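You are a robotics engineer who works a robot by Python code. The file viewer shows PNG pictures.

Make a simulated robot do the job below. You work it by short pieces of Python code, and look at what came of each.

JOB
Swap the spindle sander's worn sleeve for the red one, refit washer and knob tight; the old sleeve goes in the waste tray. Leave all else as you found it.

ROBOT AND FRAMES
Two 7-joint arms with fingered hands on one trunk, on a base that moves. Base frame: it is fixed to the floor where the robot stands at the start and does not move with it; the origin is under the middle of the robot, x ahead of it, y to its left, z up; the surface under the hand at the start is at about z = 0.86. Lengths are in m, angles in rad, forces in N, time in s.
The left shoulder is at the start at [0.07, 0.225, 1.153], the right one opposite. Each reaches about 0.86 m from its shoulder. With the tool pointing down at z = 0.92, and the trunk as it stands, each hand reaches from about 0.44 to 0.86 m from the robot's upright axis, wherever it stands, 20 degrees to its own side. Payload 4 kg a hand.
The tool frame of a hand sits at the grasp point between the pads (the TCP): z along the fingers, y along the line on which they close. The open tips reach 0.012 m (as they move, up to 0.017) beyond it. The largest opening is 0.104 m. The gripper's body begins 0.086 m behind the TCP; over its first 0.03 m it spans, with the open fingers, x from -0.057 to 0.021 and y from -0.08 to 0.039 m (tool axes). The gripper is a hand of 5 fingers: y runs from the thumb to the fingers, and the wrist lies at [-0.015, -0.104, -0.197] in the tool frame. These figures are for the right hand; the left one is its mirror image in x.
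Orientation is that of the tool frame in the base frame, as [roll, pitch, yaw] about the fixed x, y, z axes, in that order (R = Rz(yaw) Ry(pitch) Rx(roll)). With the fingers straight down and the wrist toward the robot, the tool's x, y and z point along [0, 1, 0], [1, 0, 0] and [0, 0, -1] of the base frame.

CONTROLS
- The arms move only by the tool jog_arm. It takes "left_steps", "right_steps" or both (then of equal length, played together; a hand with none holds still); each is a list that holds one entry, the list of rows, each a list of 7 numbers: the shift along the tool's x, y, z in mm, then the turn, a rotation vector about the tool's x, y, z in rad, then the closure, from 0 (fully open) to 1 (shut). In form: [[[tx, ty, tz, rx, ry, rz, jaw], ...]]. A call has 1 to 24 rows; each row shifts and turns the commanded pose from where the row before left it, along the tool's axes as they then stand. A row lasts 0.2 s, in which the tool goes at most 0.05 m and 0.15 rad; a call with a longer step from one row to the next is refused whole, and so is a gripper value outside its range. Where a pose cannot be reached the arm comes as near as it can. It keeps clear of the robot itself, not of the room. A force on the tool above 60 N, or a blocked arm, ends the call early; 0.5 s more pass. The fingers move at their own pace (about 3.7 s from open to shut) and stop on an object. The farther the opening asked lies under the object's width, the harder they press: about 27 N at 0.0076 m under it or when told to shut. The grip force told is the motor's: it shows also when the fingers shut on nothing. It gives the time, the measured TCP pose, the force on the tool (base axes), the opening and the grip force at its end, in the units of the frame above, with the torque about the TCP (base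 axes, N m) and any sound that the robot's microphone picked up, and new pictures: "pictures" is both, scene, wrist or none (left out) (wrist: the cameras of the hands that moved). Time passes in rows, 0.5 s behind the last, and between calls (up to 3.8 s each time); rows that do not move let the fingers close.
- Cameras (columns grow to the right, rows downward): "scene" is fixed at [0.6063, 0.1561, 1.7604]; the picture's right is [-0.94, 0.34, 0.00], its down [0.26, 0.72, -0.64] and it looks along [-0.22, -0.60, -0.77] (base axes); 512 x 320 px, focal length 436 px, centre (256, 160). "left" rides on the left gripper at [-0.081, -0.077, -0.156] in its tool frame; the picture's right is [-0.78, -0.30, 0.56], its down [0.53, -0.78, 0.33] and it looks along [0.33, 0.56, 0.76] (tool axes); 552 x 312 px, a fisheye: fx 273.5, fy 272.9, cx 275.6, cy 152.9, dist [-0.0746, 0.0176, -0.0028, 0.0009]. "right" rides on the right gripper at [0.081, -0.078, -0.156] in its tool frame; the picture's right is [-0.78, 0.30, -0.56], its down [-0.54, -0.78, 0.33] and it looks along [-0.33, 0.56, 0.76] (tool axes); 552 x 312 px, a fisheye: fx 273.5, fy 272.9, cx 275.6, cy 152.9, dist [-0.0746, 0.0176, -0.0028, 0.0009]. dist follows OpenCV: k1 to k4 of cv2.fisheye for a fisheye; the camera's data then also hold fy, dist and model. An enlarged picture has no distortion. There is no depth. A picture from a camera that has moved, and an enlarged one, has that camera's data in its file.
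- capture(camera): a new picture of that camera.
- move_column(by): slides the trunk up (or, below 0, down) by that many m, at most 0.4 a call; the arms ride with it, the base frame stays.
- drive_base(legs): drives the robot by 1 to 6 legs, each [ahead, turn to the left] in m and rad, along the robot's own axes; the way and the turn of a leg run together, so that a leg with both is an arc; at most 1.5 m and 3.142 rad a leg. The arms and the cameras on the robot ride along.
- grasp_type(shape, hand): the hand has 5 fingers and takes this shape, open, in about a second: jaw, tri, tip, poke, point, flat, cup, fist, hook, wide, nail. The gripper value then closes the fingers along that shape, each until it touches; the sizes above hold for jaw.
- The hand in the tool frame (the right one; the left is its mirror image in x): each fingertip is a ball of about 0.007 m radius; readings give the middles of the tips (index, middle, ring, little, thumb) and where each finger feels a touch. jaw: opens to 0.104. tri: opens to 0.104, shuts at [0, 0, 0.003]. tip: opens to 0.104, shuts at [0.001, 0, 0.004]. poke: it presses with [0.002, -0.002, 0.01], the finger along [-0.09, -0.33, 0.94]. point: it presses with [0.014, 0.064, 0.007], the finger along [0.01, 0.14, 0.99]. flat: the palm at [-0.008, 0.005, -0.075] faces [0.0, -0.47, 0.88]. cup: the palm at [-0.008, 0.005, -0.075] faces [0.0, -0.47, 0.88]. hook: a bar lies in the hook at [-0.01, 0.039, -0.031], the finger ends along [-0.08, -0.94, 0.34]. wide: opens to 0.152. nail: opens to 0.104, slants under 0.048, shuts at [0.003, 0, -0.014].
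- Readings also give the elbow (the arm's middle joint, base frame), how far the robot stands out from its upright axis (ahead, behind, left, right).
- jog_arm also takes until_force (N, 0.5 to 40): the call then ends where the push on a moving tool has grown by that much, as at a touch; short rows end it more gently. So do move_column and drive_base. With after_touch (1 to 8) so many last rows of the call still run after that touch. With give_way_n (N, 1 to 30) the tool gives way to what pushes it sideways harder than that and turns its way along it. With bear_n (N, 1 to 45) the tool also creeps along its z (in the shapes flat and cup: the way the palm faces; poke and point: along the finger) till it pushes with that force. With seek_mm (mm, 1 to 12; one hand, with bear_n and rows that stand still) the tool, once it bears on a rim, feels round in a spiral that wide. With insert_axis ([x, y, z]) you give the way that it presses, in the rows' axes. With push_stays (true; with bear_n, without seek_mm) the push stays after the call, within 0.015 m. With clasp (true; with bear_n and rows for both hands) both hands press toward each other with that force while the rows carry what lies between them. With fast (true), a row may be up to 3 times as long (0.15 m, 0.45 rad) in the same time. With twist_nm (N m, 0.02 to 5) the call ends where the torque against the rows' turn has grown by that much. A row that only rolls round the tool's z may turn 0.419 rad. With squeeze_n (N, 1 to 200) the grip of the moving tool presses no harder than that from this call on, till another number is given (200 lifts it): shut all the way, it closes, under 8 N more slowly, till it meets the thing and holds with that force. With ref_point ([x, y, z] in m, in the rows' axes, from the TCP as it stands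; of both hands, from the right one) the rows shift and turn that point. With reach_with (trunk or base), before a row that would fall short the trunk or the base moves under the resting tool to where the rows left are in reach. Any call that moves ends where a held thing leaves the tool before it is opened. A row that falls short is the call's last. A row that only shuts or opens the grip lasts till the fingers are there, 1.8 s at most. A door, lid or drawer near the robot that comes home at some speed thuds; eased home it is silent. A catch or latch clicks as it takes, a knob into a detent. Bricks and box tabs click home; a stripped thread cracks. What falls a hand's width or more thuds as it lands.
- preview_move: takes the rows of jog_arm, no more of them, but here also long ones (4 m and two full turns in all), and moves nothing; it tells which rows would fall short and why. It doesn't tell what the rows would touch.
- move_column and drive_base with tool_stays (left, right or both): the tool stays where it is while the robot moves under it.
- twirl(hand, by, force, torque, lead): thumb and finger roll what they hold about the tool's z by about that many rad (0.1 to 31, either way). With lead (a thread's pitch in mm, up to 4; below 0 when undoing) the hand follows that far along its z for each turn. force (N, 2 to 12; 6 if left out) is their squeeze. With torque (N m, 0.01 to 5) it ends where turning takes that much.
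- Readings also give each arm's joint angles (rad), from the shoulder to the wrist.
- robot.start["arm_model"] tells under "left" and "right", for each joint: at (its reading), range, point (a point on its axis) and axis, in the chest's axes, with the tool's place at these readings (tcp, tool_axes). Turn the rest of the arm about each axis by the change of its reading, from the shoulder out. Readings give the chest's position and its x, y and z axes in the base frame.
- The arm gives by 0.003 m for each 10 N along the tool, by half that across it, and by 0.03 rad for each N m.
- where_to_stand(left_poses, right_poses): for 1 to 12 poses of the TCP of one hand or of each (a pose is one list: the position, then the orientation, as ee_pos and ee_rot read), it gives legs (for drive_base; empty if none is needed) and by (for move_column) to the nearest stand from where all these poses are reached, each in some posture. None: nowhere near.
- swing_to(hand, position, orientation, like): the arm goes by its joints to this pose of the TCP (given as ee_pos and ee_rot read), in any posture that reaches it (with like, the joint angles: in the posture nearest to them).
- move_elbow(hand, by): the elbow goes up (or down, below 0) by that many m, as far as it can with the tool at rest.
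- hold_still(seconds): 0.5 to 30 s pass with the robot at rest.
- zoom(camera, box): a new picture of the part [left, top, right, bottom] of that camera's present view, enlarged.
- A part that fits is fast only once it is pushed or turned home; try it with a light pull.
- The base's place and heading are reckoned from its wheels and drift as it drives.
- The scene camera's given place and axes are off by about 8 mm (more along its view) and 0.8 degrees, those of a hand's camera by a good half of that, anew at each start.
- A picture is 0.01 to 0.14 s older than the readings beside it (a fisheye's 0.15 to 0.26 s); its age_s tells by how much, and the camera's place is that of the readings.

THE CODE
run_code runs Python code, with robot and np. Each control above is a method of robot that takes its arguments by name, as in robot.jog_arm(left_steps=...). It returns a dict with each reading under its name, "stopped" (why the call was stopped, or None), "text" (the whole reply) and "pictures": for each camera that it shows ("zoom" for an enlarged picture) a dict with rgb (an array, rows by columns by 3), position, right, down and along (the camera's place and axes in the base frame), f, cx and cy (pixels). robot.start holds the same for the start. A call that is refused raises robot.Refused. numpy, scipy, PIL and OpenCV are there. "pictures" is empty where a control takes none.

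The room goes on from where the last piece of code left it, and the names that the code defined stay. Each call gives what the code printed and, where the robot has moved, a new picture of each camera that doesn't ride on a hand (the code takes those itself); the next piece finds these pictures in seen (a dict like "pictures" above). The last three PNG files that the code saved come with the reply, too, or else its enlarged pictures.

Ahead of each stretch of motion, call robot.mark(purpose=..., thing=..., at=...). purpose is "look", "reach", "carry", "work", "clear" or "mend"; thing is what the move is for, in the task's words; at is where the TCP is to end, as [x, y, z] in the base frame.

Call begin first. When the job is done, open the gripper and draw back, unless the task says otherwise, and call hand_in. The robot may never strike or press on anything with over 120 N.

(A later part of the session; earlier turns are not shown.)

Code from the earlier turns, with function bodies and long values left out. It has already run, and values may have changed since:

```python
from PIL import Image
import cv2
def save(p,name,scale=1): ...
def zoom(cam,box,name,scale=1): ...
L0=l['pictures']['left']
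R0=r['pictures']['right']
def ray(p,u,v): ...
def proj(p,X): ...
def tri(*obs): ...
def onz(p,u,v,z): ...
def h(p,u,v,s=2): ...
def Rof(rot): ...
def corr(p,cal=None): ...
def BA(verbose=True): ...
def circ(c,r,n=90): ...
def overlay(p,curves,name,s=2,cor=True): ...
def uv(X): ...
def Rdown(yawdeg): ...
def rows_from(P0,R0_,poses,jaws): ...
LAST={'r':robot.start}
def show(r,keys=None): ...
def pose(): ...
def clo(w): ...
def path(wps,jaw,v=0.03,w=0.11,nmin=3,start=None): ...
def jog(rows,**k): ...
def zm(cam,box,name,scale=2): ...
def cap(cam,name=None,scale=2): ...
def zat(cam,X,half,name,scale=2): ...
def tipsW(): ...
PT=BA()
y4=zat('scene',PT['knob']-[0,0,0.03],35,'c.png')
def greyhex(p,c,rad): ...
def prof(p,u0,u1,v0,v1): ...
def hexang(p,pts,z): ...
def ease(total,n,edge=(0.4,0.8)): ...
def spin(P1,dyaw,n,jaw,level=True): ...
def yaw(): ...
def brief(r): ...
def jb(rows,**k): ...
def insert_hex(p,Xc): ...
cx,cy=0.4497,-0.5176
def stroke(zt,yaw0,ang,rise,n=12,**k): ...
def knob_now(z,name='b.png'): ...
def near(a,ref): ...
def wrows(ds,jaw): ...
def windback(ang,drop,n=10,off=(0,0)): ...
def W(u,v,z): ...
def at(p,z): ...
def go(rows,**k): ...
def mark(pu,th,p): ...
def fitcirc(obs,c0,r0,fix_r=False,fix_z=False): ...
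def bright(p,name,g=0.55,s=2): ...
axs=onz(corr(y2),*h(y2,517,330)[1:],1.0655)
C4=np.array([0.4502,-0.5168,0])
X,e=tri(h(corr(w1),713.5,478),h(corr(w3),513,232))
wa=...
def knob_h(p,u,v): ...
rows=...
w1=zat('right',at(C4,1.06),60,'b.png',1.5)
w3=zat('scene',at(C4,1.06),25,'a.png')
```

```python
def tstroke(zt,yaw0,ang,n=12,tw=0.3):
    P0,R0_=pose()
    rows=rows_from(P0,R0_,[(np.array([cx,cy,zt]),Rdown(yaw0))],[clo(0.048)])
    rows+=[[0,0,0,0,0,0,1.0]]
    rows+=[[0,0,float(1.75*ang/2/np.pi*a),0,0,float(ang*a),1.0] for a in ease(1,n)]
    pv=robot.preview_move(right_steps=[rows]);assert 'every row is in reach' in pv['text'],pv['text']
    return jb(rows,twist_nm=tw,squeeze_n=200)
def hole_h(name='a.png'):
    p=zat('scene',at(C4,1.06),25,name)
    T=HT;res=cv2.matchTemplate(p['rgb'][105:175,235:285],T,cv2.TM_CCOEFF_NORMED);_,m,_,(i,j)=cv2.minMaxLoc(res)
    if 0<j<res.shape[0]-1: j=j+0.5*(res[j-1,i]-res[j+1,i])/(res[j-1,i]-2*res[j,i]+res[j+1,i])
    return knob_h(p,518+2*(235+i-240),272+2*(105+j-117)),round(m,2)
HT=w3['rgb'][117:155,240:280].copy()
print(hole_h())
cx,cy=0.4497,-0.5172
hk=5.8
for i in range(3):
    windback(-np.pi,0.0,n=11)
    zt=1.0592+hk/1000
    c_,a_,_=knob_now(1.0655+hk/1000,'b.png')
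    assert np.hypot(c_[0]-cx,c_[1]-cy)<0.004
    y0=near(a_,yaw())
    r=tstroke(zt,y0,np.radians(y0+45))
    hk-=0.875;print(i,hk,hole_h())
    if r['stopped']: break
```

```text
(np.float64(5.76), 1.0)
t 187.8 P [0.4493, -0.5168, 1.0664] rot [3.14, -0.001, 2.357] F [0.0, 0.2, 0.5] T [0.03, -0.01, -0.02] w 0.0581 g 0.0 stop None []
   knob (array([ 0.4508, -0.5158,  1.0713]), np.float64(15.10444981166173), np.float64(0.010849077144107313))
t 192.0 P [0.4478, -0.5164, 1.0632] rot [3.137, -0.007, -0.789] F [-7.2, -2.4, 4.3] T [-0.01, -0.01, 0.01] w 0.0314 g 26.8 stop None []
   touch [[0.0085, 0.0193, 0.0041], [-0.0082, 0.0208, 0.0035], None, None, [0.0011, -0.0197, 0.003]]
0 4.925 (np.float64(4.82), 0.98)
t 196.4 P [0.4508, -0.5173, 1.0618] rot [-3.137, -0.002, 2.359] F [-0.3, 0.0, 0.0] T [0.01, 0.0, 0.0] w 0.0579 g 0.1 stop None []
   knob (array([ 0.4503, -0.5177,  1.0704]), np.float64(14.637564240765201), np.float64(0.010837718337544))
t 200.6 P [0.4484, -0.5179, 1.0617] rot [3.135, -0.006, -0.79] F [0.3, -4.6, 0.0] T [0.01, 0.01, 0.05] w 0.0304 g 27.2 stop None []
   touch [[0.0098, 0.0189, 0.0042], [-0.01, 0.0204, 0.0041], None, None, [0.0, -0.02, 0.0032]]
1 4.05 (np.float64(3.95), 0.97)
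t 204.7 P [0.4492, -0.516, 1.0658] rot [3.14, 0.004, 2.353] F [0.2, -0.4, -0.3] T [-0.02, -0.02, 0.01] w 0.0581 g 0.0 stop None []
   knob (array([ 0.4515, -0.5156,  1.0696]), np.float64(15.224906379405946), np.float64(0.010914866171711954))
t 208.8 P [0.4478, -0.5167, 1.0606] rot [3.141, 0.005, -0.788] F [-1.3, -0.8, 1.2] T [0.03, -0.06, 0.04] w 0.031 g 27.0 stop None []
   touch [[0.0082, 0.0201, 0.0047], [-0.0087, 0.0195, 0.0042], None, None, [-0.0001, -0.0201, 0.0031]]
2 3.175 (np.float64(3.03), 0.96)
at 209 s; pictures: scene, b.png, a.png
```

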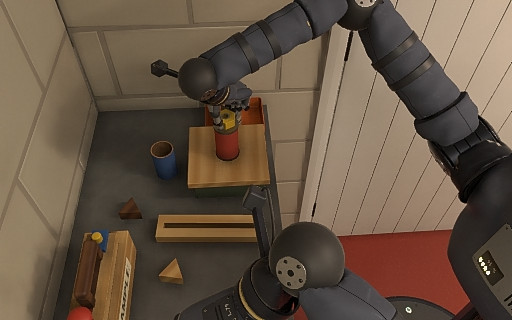

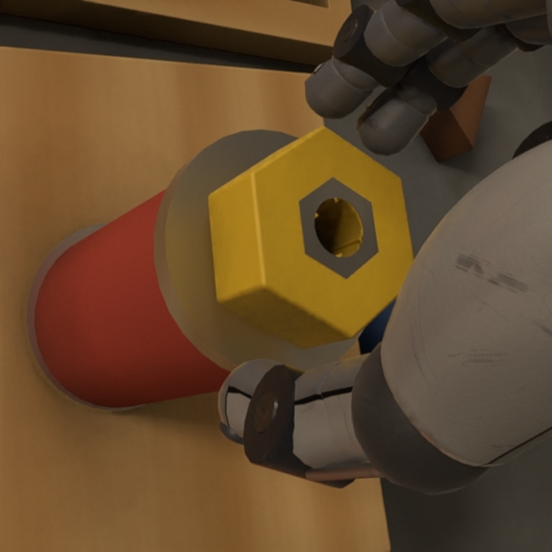

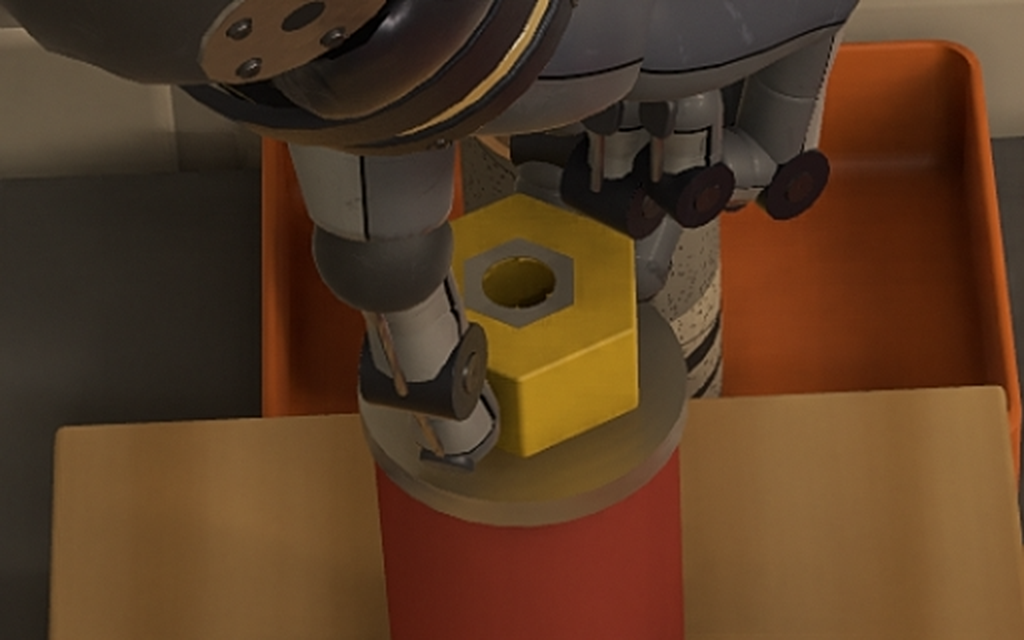

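```python
def tstroke(zt,yaw0,ang,n=12,tw=0.3):
    P0,R0_=pose()
    rows=rows_from(P0,R0_,[(P0+0.55*(np.array([cx,cy,zt])-P0),Rdown(yaw0))],[clo(0.048)])
    rows+=[[0,0,0,0,0,0,1.0]]
    rows+=[[0,0,float(1.75*ang/2/np.pi*a),0,0,float(ang*a),1.0] for a in ease(1,n)]
    pv=robot.preview_move(right_steps=[rows]);assert 'every row is in reach' in pv['text'],pv['text']
    return jb(rows,twist_nm=tw,squeeze_n=200)
hk=3.05
for i in range(3):
    windback(-np.pi,0.0,n=11)
    zt=1.0592+hk/1000
    c_,a_,_=knob_now(1.0655+hk/1000,'b.png')
    assert np.hypot(c_[0]-cx,c_[1]-cy)<0.004
    y0=near(a_,yaw())
    r=tstroke(zt,y0,np.radians(y0+45))
    hk-=0.875;print(i,hk,hole_h())
    if r['stopped']: break
```

```text
t 212.5 P [0.45, -0.5176, 1.0601] rot [3.141, -0.004, 2.357] F [-1.0, -0.1, 0.2] T [0.01, -0.02, 0.0] w 0.0577 g 0.2 stop None []
   knob (array([ 0.4503, -0.5156,  1.0685]), np.float64(14.308344337206973), np.float64(0.010752144804760149))
t 216.4 P [0.4487, -0.5179, 1.061] rot [3.138, -0.002, -0.788] F [-0.8, -0.6, 0.3] T [-0.01, 0.0, 0.0] w 0.0317 g 27.0 stop None []
   touch [[0.0096, 0.02, 0.0038], [-0.0088, 0.0203, 0.0048], None, None, [0.0001, -0.0201, 0.0028]]
0 2.175 (np.float64(2.23), 0.97)
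t 220.2 P [0.4484, -0.5177, 1.0605] rot [3.142, 0.004, 2.353] F [0.6, -0.2, -0.5] T [-0.01, 0.0, -0.02] w 0.0574 g 0.1 stop None []
   knob (array([ 0.4509, -0.516 ,  1.0677]), np.float64(14.190563809966312), np.float64(0.010883082432075687))
t 224.4 P [0.4485, -0.5176, 1.061] rot [3.137, 0.003, -0.791] F [-4.8, -3.6, 1.3] T [0.0, 0.04, 0.06] w 0.0315 g 27.3 stop None []
   touch [[0.0097, 0.0188, 0.0042], [-0.0092, 0.0187, 0.0029], None, None, [0.0002, -0.0208, 0.0025]]
1 1.2999999999999998 (np.float64(1.37), 0.97)
t 228.5 P [0.4506, -0.517, 1.0591] rot [-3.14, 0.002, 2.362] F [0.9, -0.1, 0.0] T [0.01, 0.04, -0.02] w 0.0576 g 0.1 stop None []
   knob (array([ 0.4493, -0.5166,  1.0668]), np.float64(15.998940059836585), np.float64(0.010800719716327296))
t 232.6 P [0.4489, -0.5174, 1.0601] rot [3.138, 0.008, -0.793] F [-2.3, -4.3, 2.2] T [-0.03, -0.04, 0.02] w 0.0295 g 26.1 stop None []
   touch [[0.0093, 0.0201, 0.0036], [-0.01, 0.0182, 0.0035], None, None, [-0.0002, -0.0215, 0.0028]]
2 0.4249999999999998 (np.float64(0.45), 0.97)
at 233 s; pictures: scene, b.png, a.png
```

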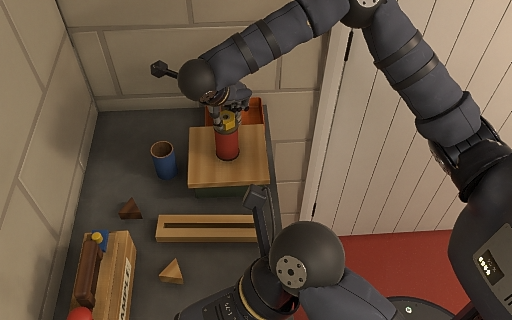

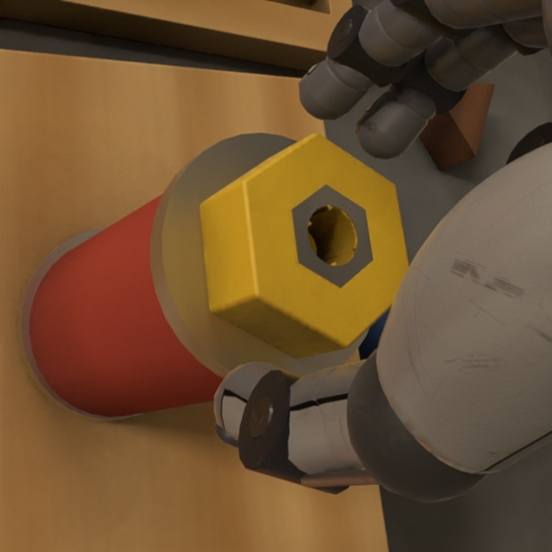

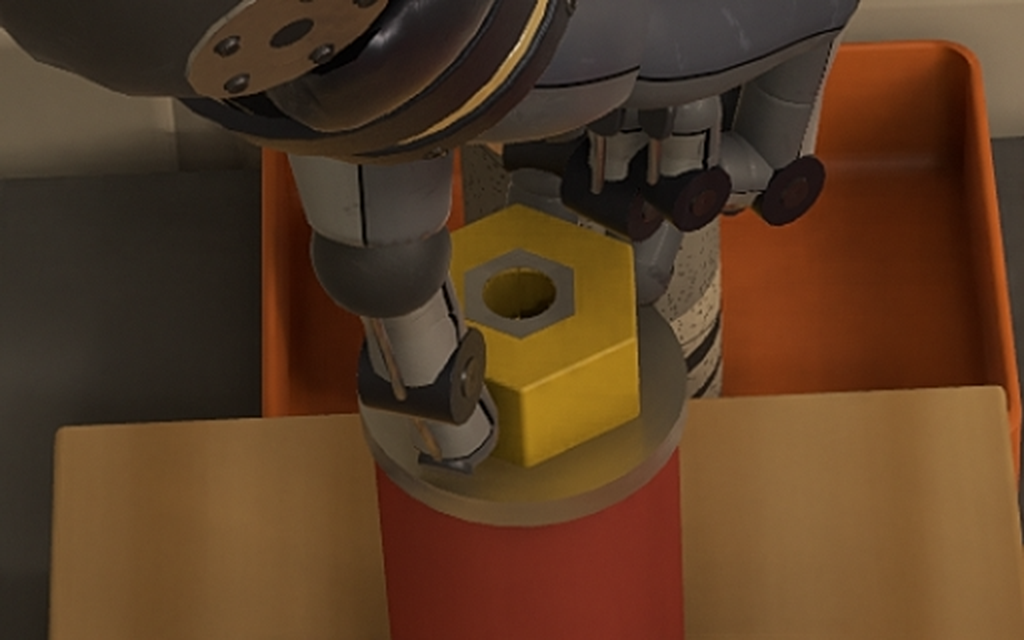

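```python
windback(-np.pi,0.0,n=11)
zt=1.0596
c_,a_,_=knob_now(1.066,'b.png')
assert np.hypot(c_[0]-cx,c_[1]-cy)<0.004
y0=near(a_,yaw())
r=tstroke(zt,y0,np.radians(150),n=22,tw=0.6)
print(yaw(),hole_h())
c_,a_,_=knob_now(1.0655,'b.png')
```

```text
t 236.7 P [0.4484, -0.517, 1.0605] rot [3.137, -0.002, 2.356] F [-0.6, 0.6, 0.4] T [0.0, 0.01, 0.01] w 0.0573 g 0.0 stop None []
   knob (array([ 0.4489, -0.516 ,  1.066 ]), np.float64(14.73966108296588), np.float64(0.010866801510023612))
t 242.6 P [0.4477, -0.5181, 1.0579] rot [3.138, 0.004, -0.265] F [-6.5, -1.3, 1.8] T [0.01, 0.04, -0.01] w 0.0297 g 27.4 stop None []
   touch [[0.0072, 0.0199, 0.004], [-0.01, 0.0194, 0.0036], None, None, [0.001, -0.0211, 0.0034]]
-15.183381570966816 (np.float64(-3.91), 0.42)
   knob (array([ 0.451 , -0.5179,  1.0655]), np.float64(-18.03870043474121), np.float64(0.010902869871017875))
at 243 s; pictures: scene, a.png, b.png
```

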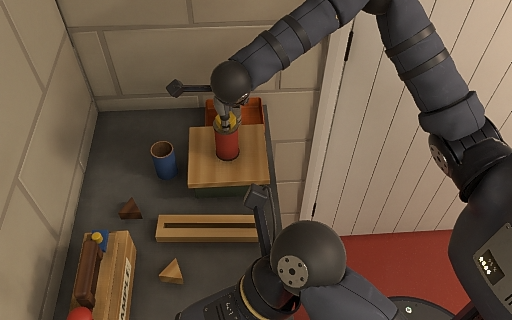

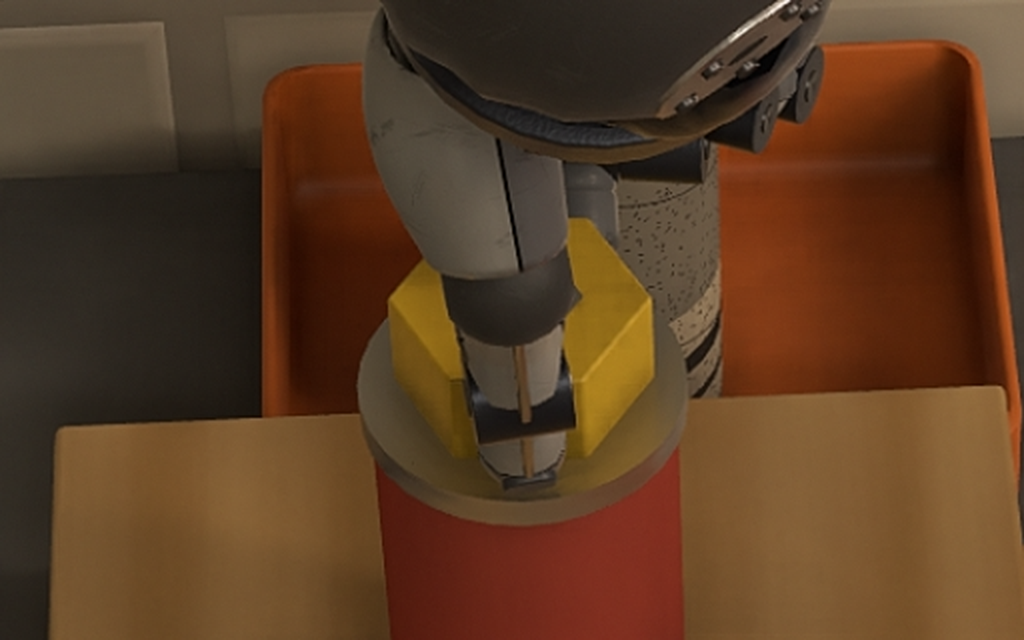

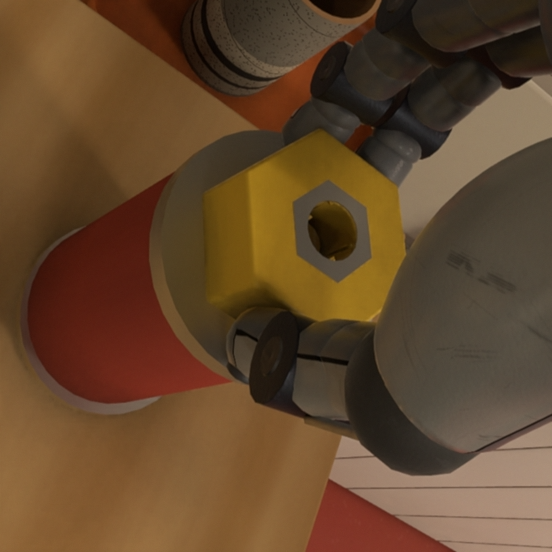

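```python
rows=[[0,0,0.02,0,0,0.07,1.0] for _ in range(9)]
rows[0][:3]=wrows([[-0.8,-0.2,0]],1.0)[0][:3]
print(robot.preview_move(right_steps=[rows])['text'][:60])
r=jb(rows+[[0,0,0,0,0,0,1.0]]*2,twist_nm=0.6)
print(yaw(),hole_h())
c_,a_,_=knob_now(1.0655,'b.png')
```

```text
every row is in reach
right fingertips at the last pose, as 
t 244.8 P [0.4478, -0.5176, 1.0583] rot [3.135, -0.004, -0.894] F [-4.18, -0.32, 0.08] T [0.0, -0.02, 0.04] w 0.0296 g 27.3 stop None []
   touch [[0.0092, 0.0194, 0.0046], [-0.0083, 0.0192, 0.0037], None, None, [0.0002, -0.0213, 0.0031]]
-51.2224268846956 (np.float64(-0.51), 0.93)
   knob (array([ 0.4483, -0.5173,  1.0655]), np.float64(9.109871586406626), np.float64(0.011116130334507522))
at 245 s; pictures: scene, a.png, b.png
```

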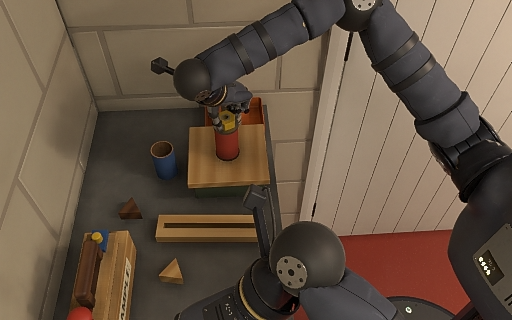

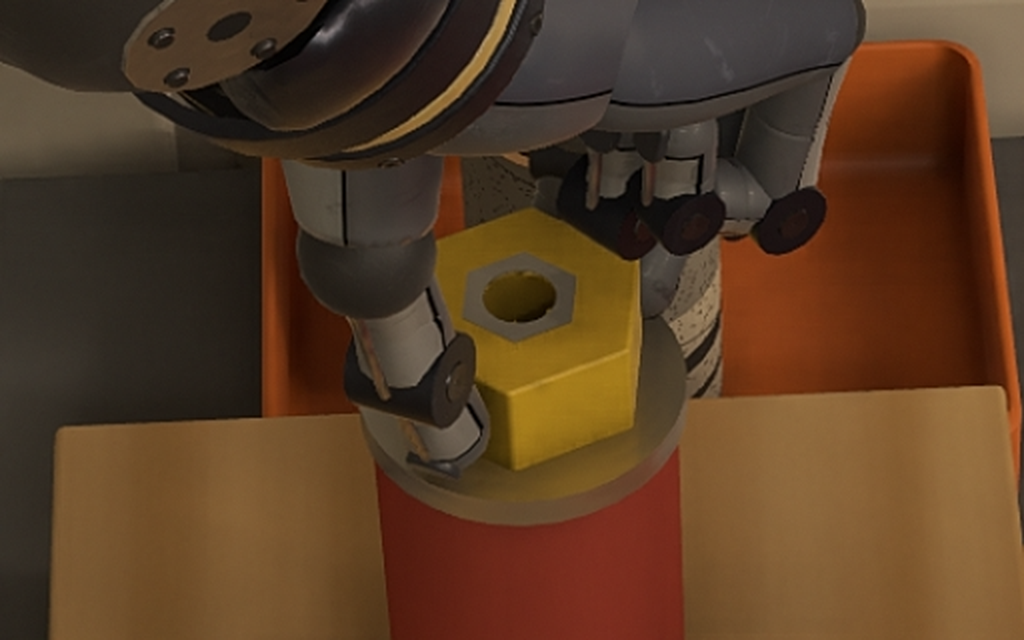

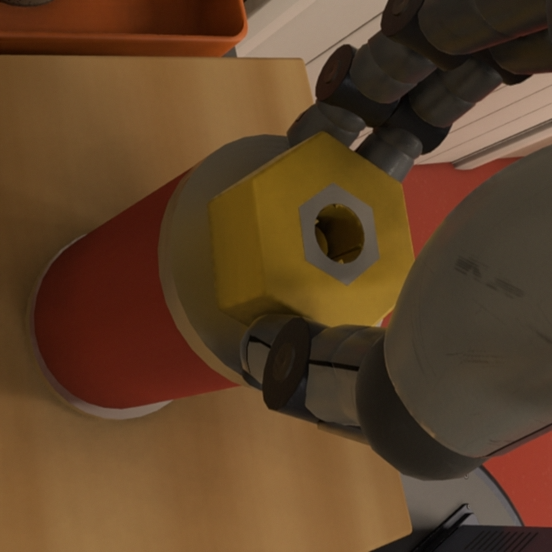

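```python
yn=zat('scene',PT['knob']-[0,0,0.03],35,'c.png')
print(yn['cx'],yn['cy'],y4['cx'],y4['cy'])
im=np.hstack([cv2.resize(p['rgb'][80:210,190:325],None,fx=5,fy=5,interpolation=cv2.INTER_CUBIC) for p in (y4,yn)]);Image.fromarray(im).save('a.png')
```

```text
393.1 315.4 393.1 315.4
at 245 s; pictures: c.png, a.png
```

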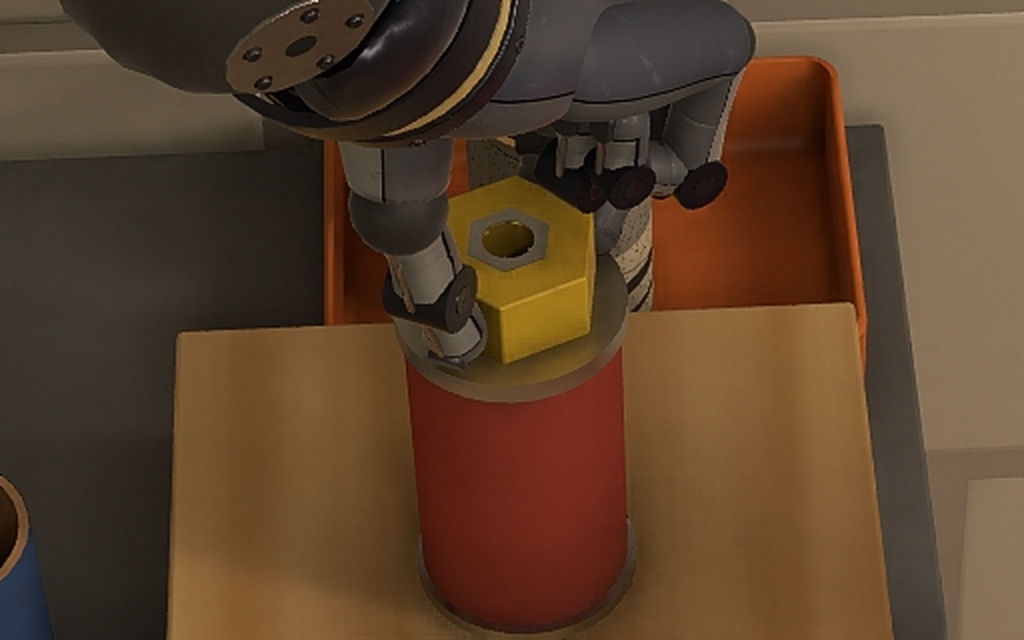

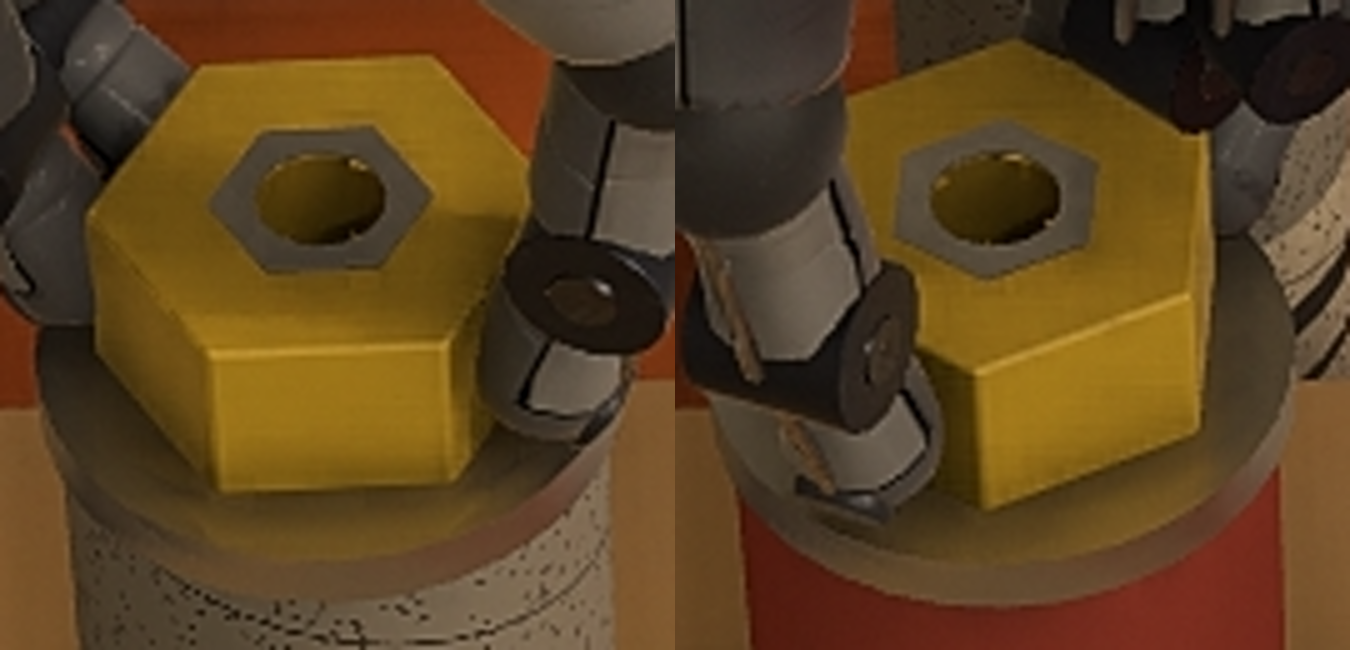

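```python
windback(-np.radians(120),0.0,n=8)
c_,a_,_=knob_now(1.0652,'b.png')
assert np.hypot(c_[0]-cx,c_[1]-cy)<0.004
y0=near(a_,yaw())
r=tstroke(1.0592,y0,np.radians(95),n=22,tw=0.6)
print(y0,yaw(),hole_h())
c_,a_,_=knob_now(1.065,'b.png')
```

```text
t 247.9 P [0.4498, -0.5187, 1.0602] rot [3.141, 0.003, 1.204] F [-0.1, 0.2, 0.6] T [0.0, 0.03, 0.04] w 0.0576 g 0.0 stop None []
   knob (array([ 0.4507, -0.5193,  1.0652]), np.float64(10.370434491961218), np.float64(0.010890860356386759))
t 254.1 P [0.4476, -0.5162, 1.0579] rot [3.139, 0.013, -0.424] F [-5.9, 1.4, -0.1] T [-0.1, -0.01, 0.51] w 0.0281 g 26.7 stop None []
   touch [[0.0087, 0.0216, 0.0042], [-0.007, 0.0172, 0.0027], None, None, [-0.0018, -0.0195, 0.0018]]
70.37043449196122 -24.293410513546903 (np.float64(-3.91), 0.41)
   knob (array([ 0.4494, -0.5164,  1.065 ]), np.float64(-1.0812782501666636), np.float64(0.010988670724892659))
at 254 s; pictures: scene, a.png, b.png
```

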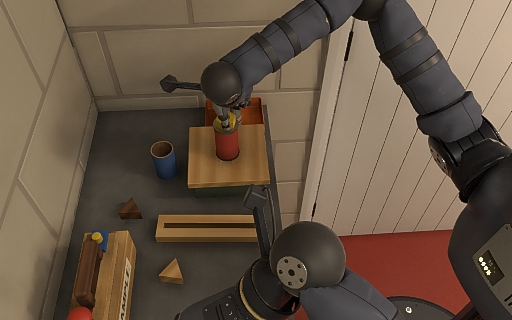

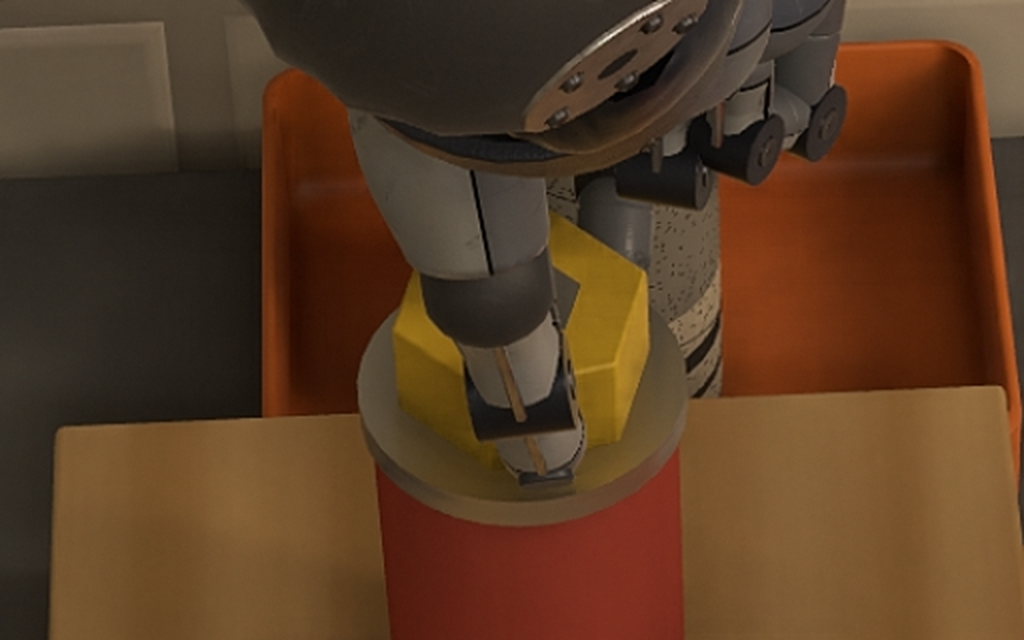

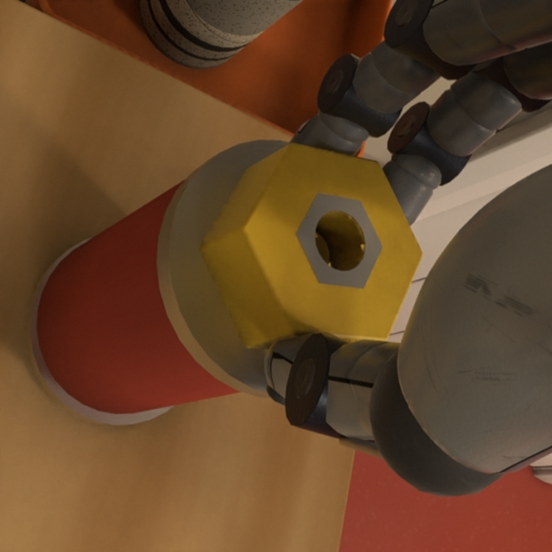

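```python
print(LAST['r']['right_fingertips'])
rows=[[0,0,0,0,0,0.05,1.0] for _ in range(4)]
r=jb(rows+[[0,0,0,0,0,0,1.0]]*2,twist_nm=0.35)
print(yaw(),r['right_fingertips'])
c_,a_,_=knob_now(1.065,'b.png')
```

```text
[[0.0099, 0.0238, 0.0036], [-0.0103, 0.0206, 0.0034], [-0.0246, -0.0049, -0.0666], [-0.0373, -0.005, -0.0716], [-0.0032, -0.0231, 0.0021]]
t 256.1 P [0.448, -0.5162, 1.0576] rot [3.137, 0.008, -0.617] F [-4.71, 0.17, -0.04] T [-0.12, -0.03, 0.74] w 0.0274 g 26.8 stop None []
   touch [[0.0081, 0.0208, 0.0039], [-0.0079, 0.0177, 0.0034], None, None, [-0.0054, -0.0192, 0.0018]]
-35.35149595957179 [[0.0098, 0.0244, 0.0045], [-0.0103, 0.0206, 0.0034], [-0.0246, -0.0049, -0.0666], [-0.0373, -0.005, -0.0716], [-0.0065, -0.0236, 0.0018]]
   knob (array([ 0.4483, -0.5178,  1.065 ]), np.float64(-0.84159981439205), np.float64(0.011066157467563627))
at 256 s; pictures: scene, b.png
```

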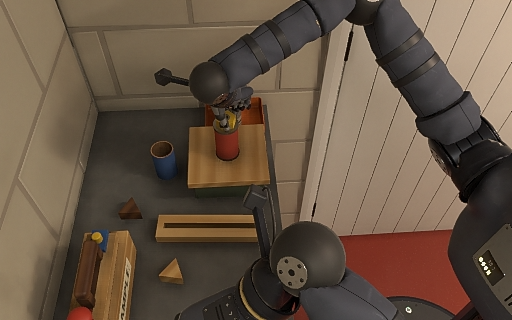

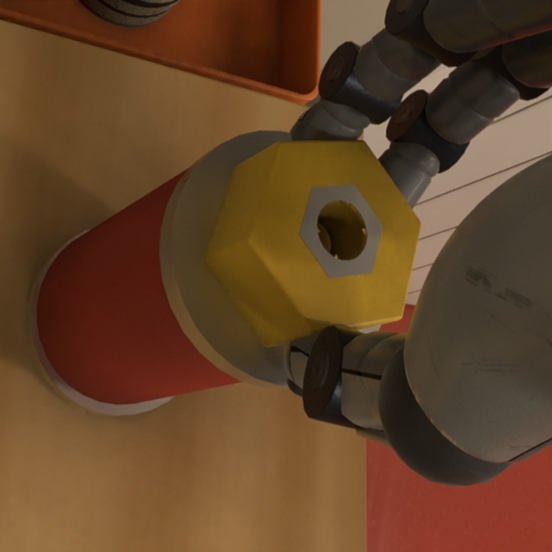

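```python
P0=pose()[0].copy()
END=np.array([0.395,-0.47,1.18])
mark('clear','knob',END)
rows=[[0,0,0,0,0,0,clo(0.07)]]+path([(at(P0,1.10),Rdown(-22)),(END,Rdown(70))],0.0,v=0.025,w=0.125);print(len(rows))
go(rows)
yn=zat('scene',PT['knob']-[0,0,0.03],35,'c.png')
im=np.hstack([cv2.resize(p['rgb'][80:210,190:325],None,fx=5,fy=5,interpolation=cv2.INTER_CUBIC) for p in (y4,yn)])
R3=cap('right');L3=cap('left');S3=cap('scene')
Image.fromarray(np.vstack([np.hstack([L0['rgb'],L3['rgb']]),np.hstack([R0['rgb'],R3['rgb']])])).save('a.png')
w1=zat('right',at(C4,1.0),60,'b.png',1.5)
```

```text
19
t 262.2 P [0.3973, -0.469, 1.1809] rot [3.136, -0.005, 1.2] F [-0.7, 0.4, -0.5] T [-0.01, -0.02, 0.0] w 0.0967 g 0.2 stop None []
at 264 s; pictures: scene, c.png, a.png, b.png
```

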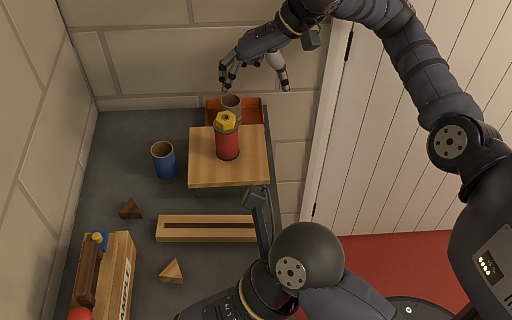

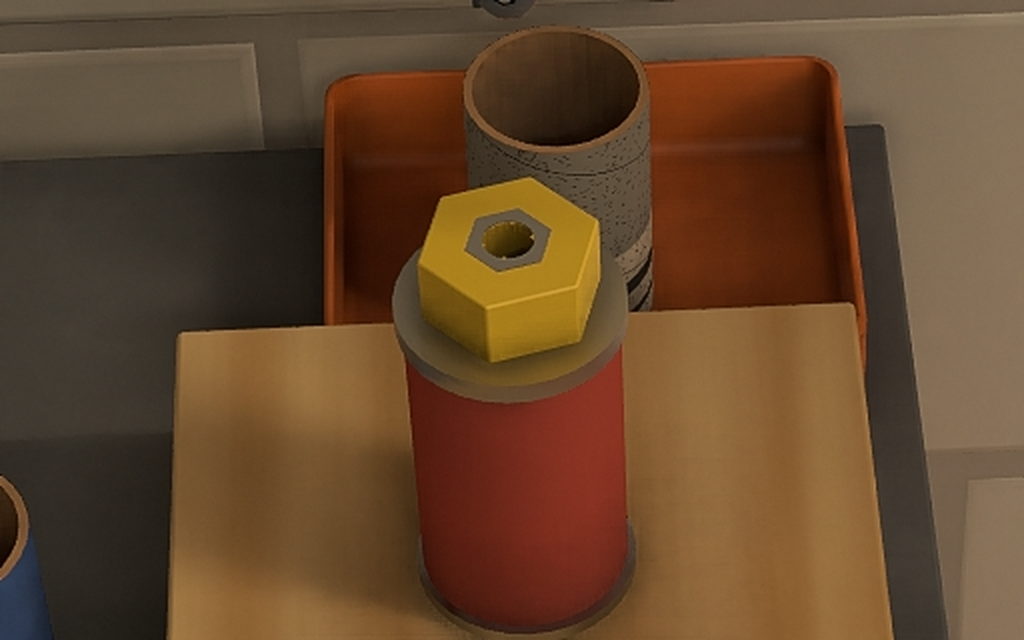

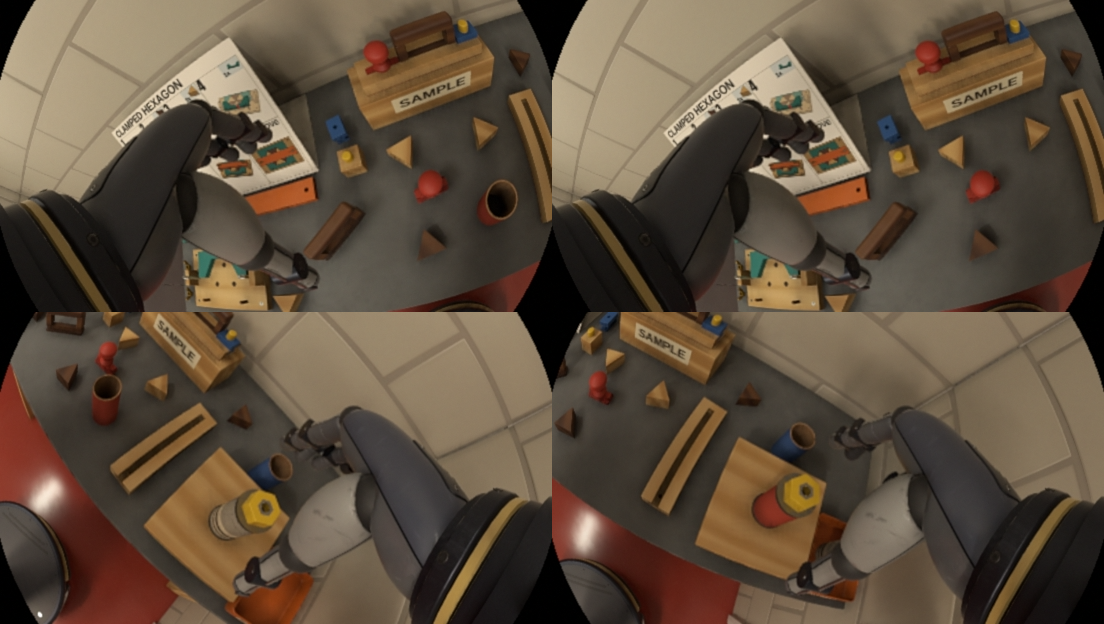

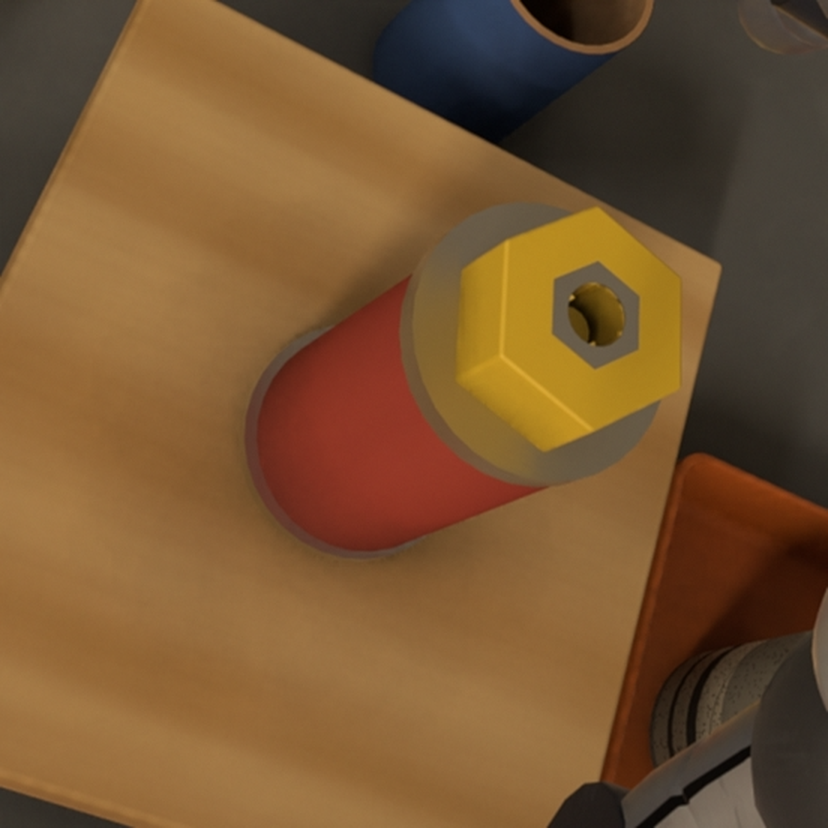

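Request:
hand_in()

```text
Handed in.
```

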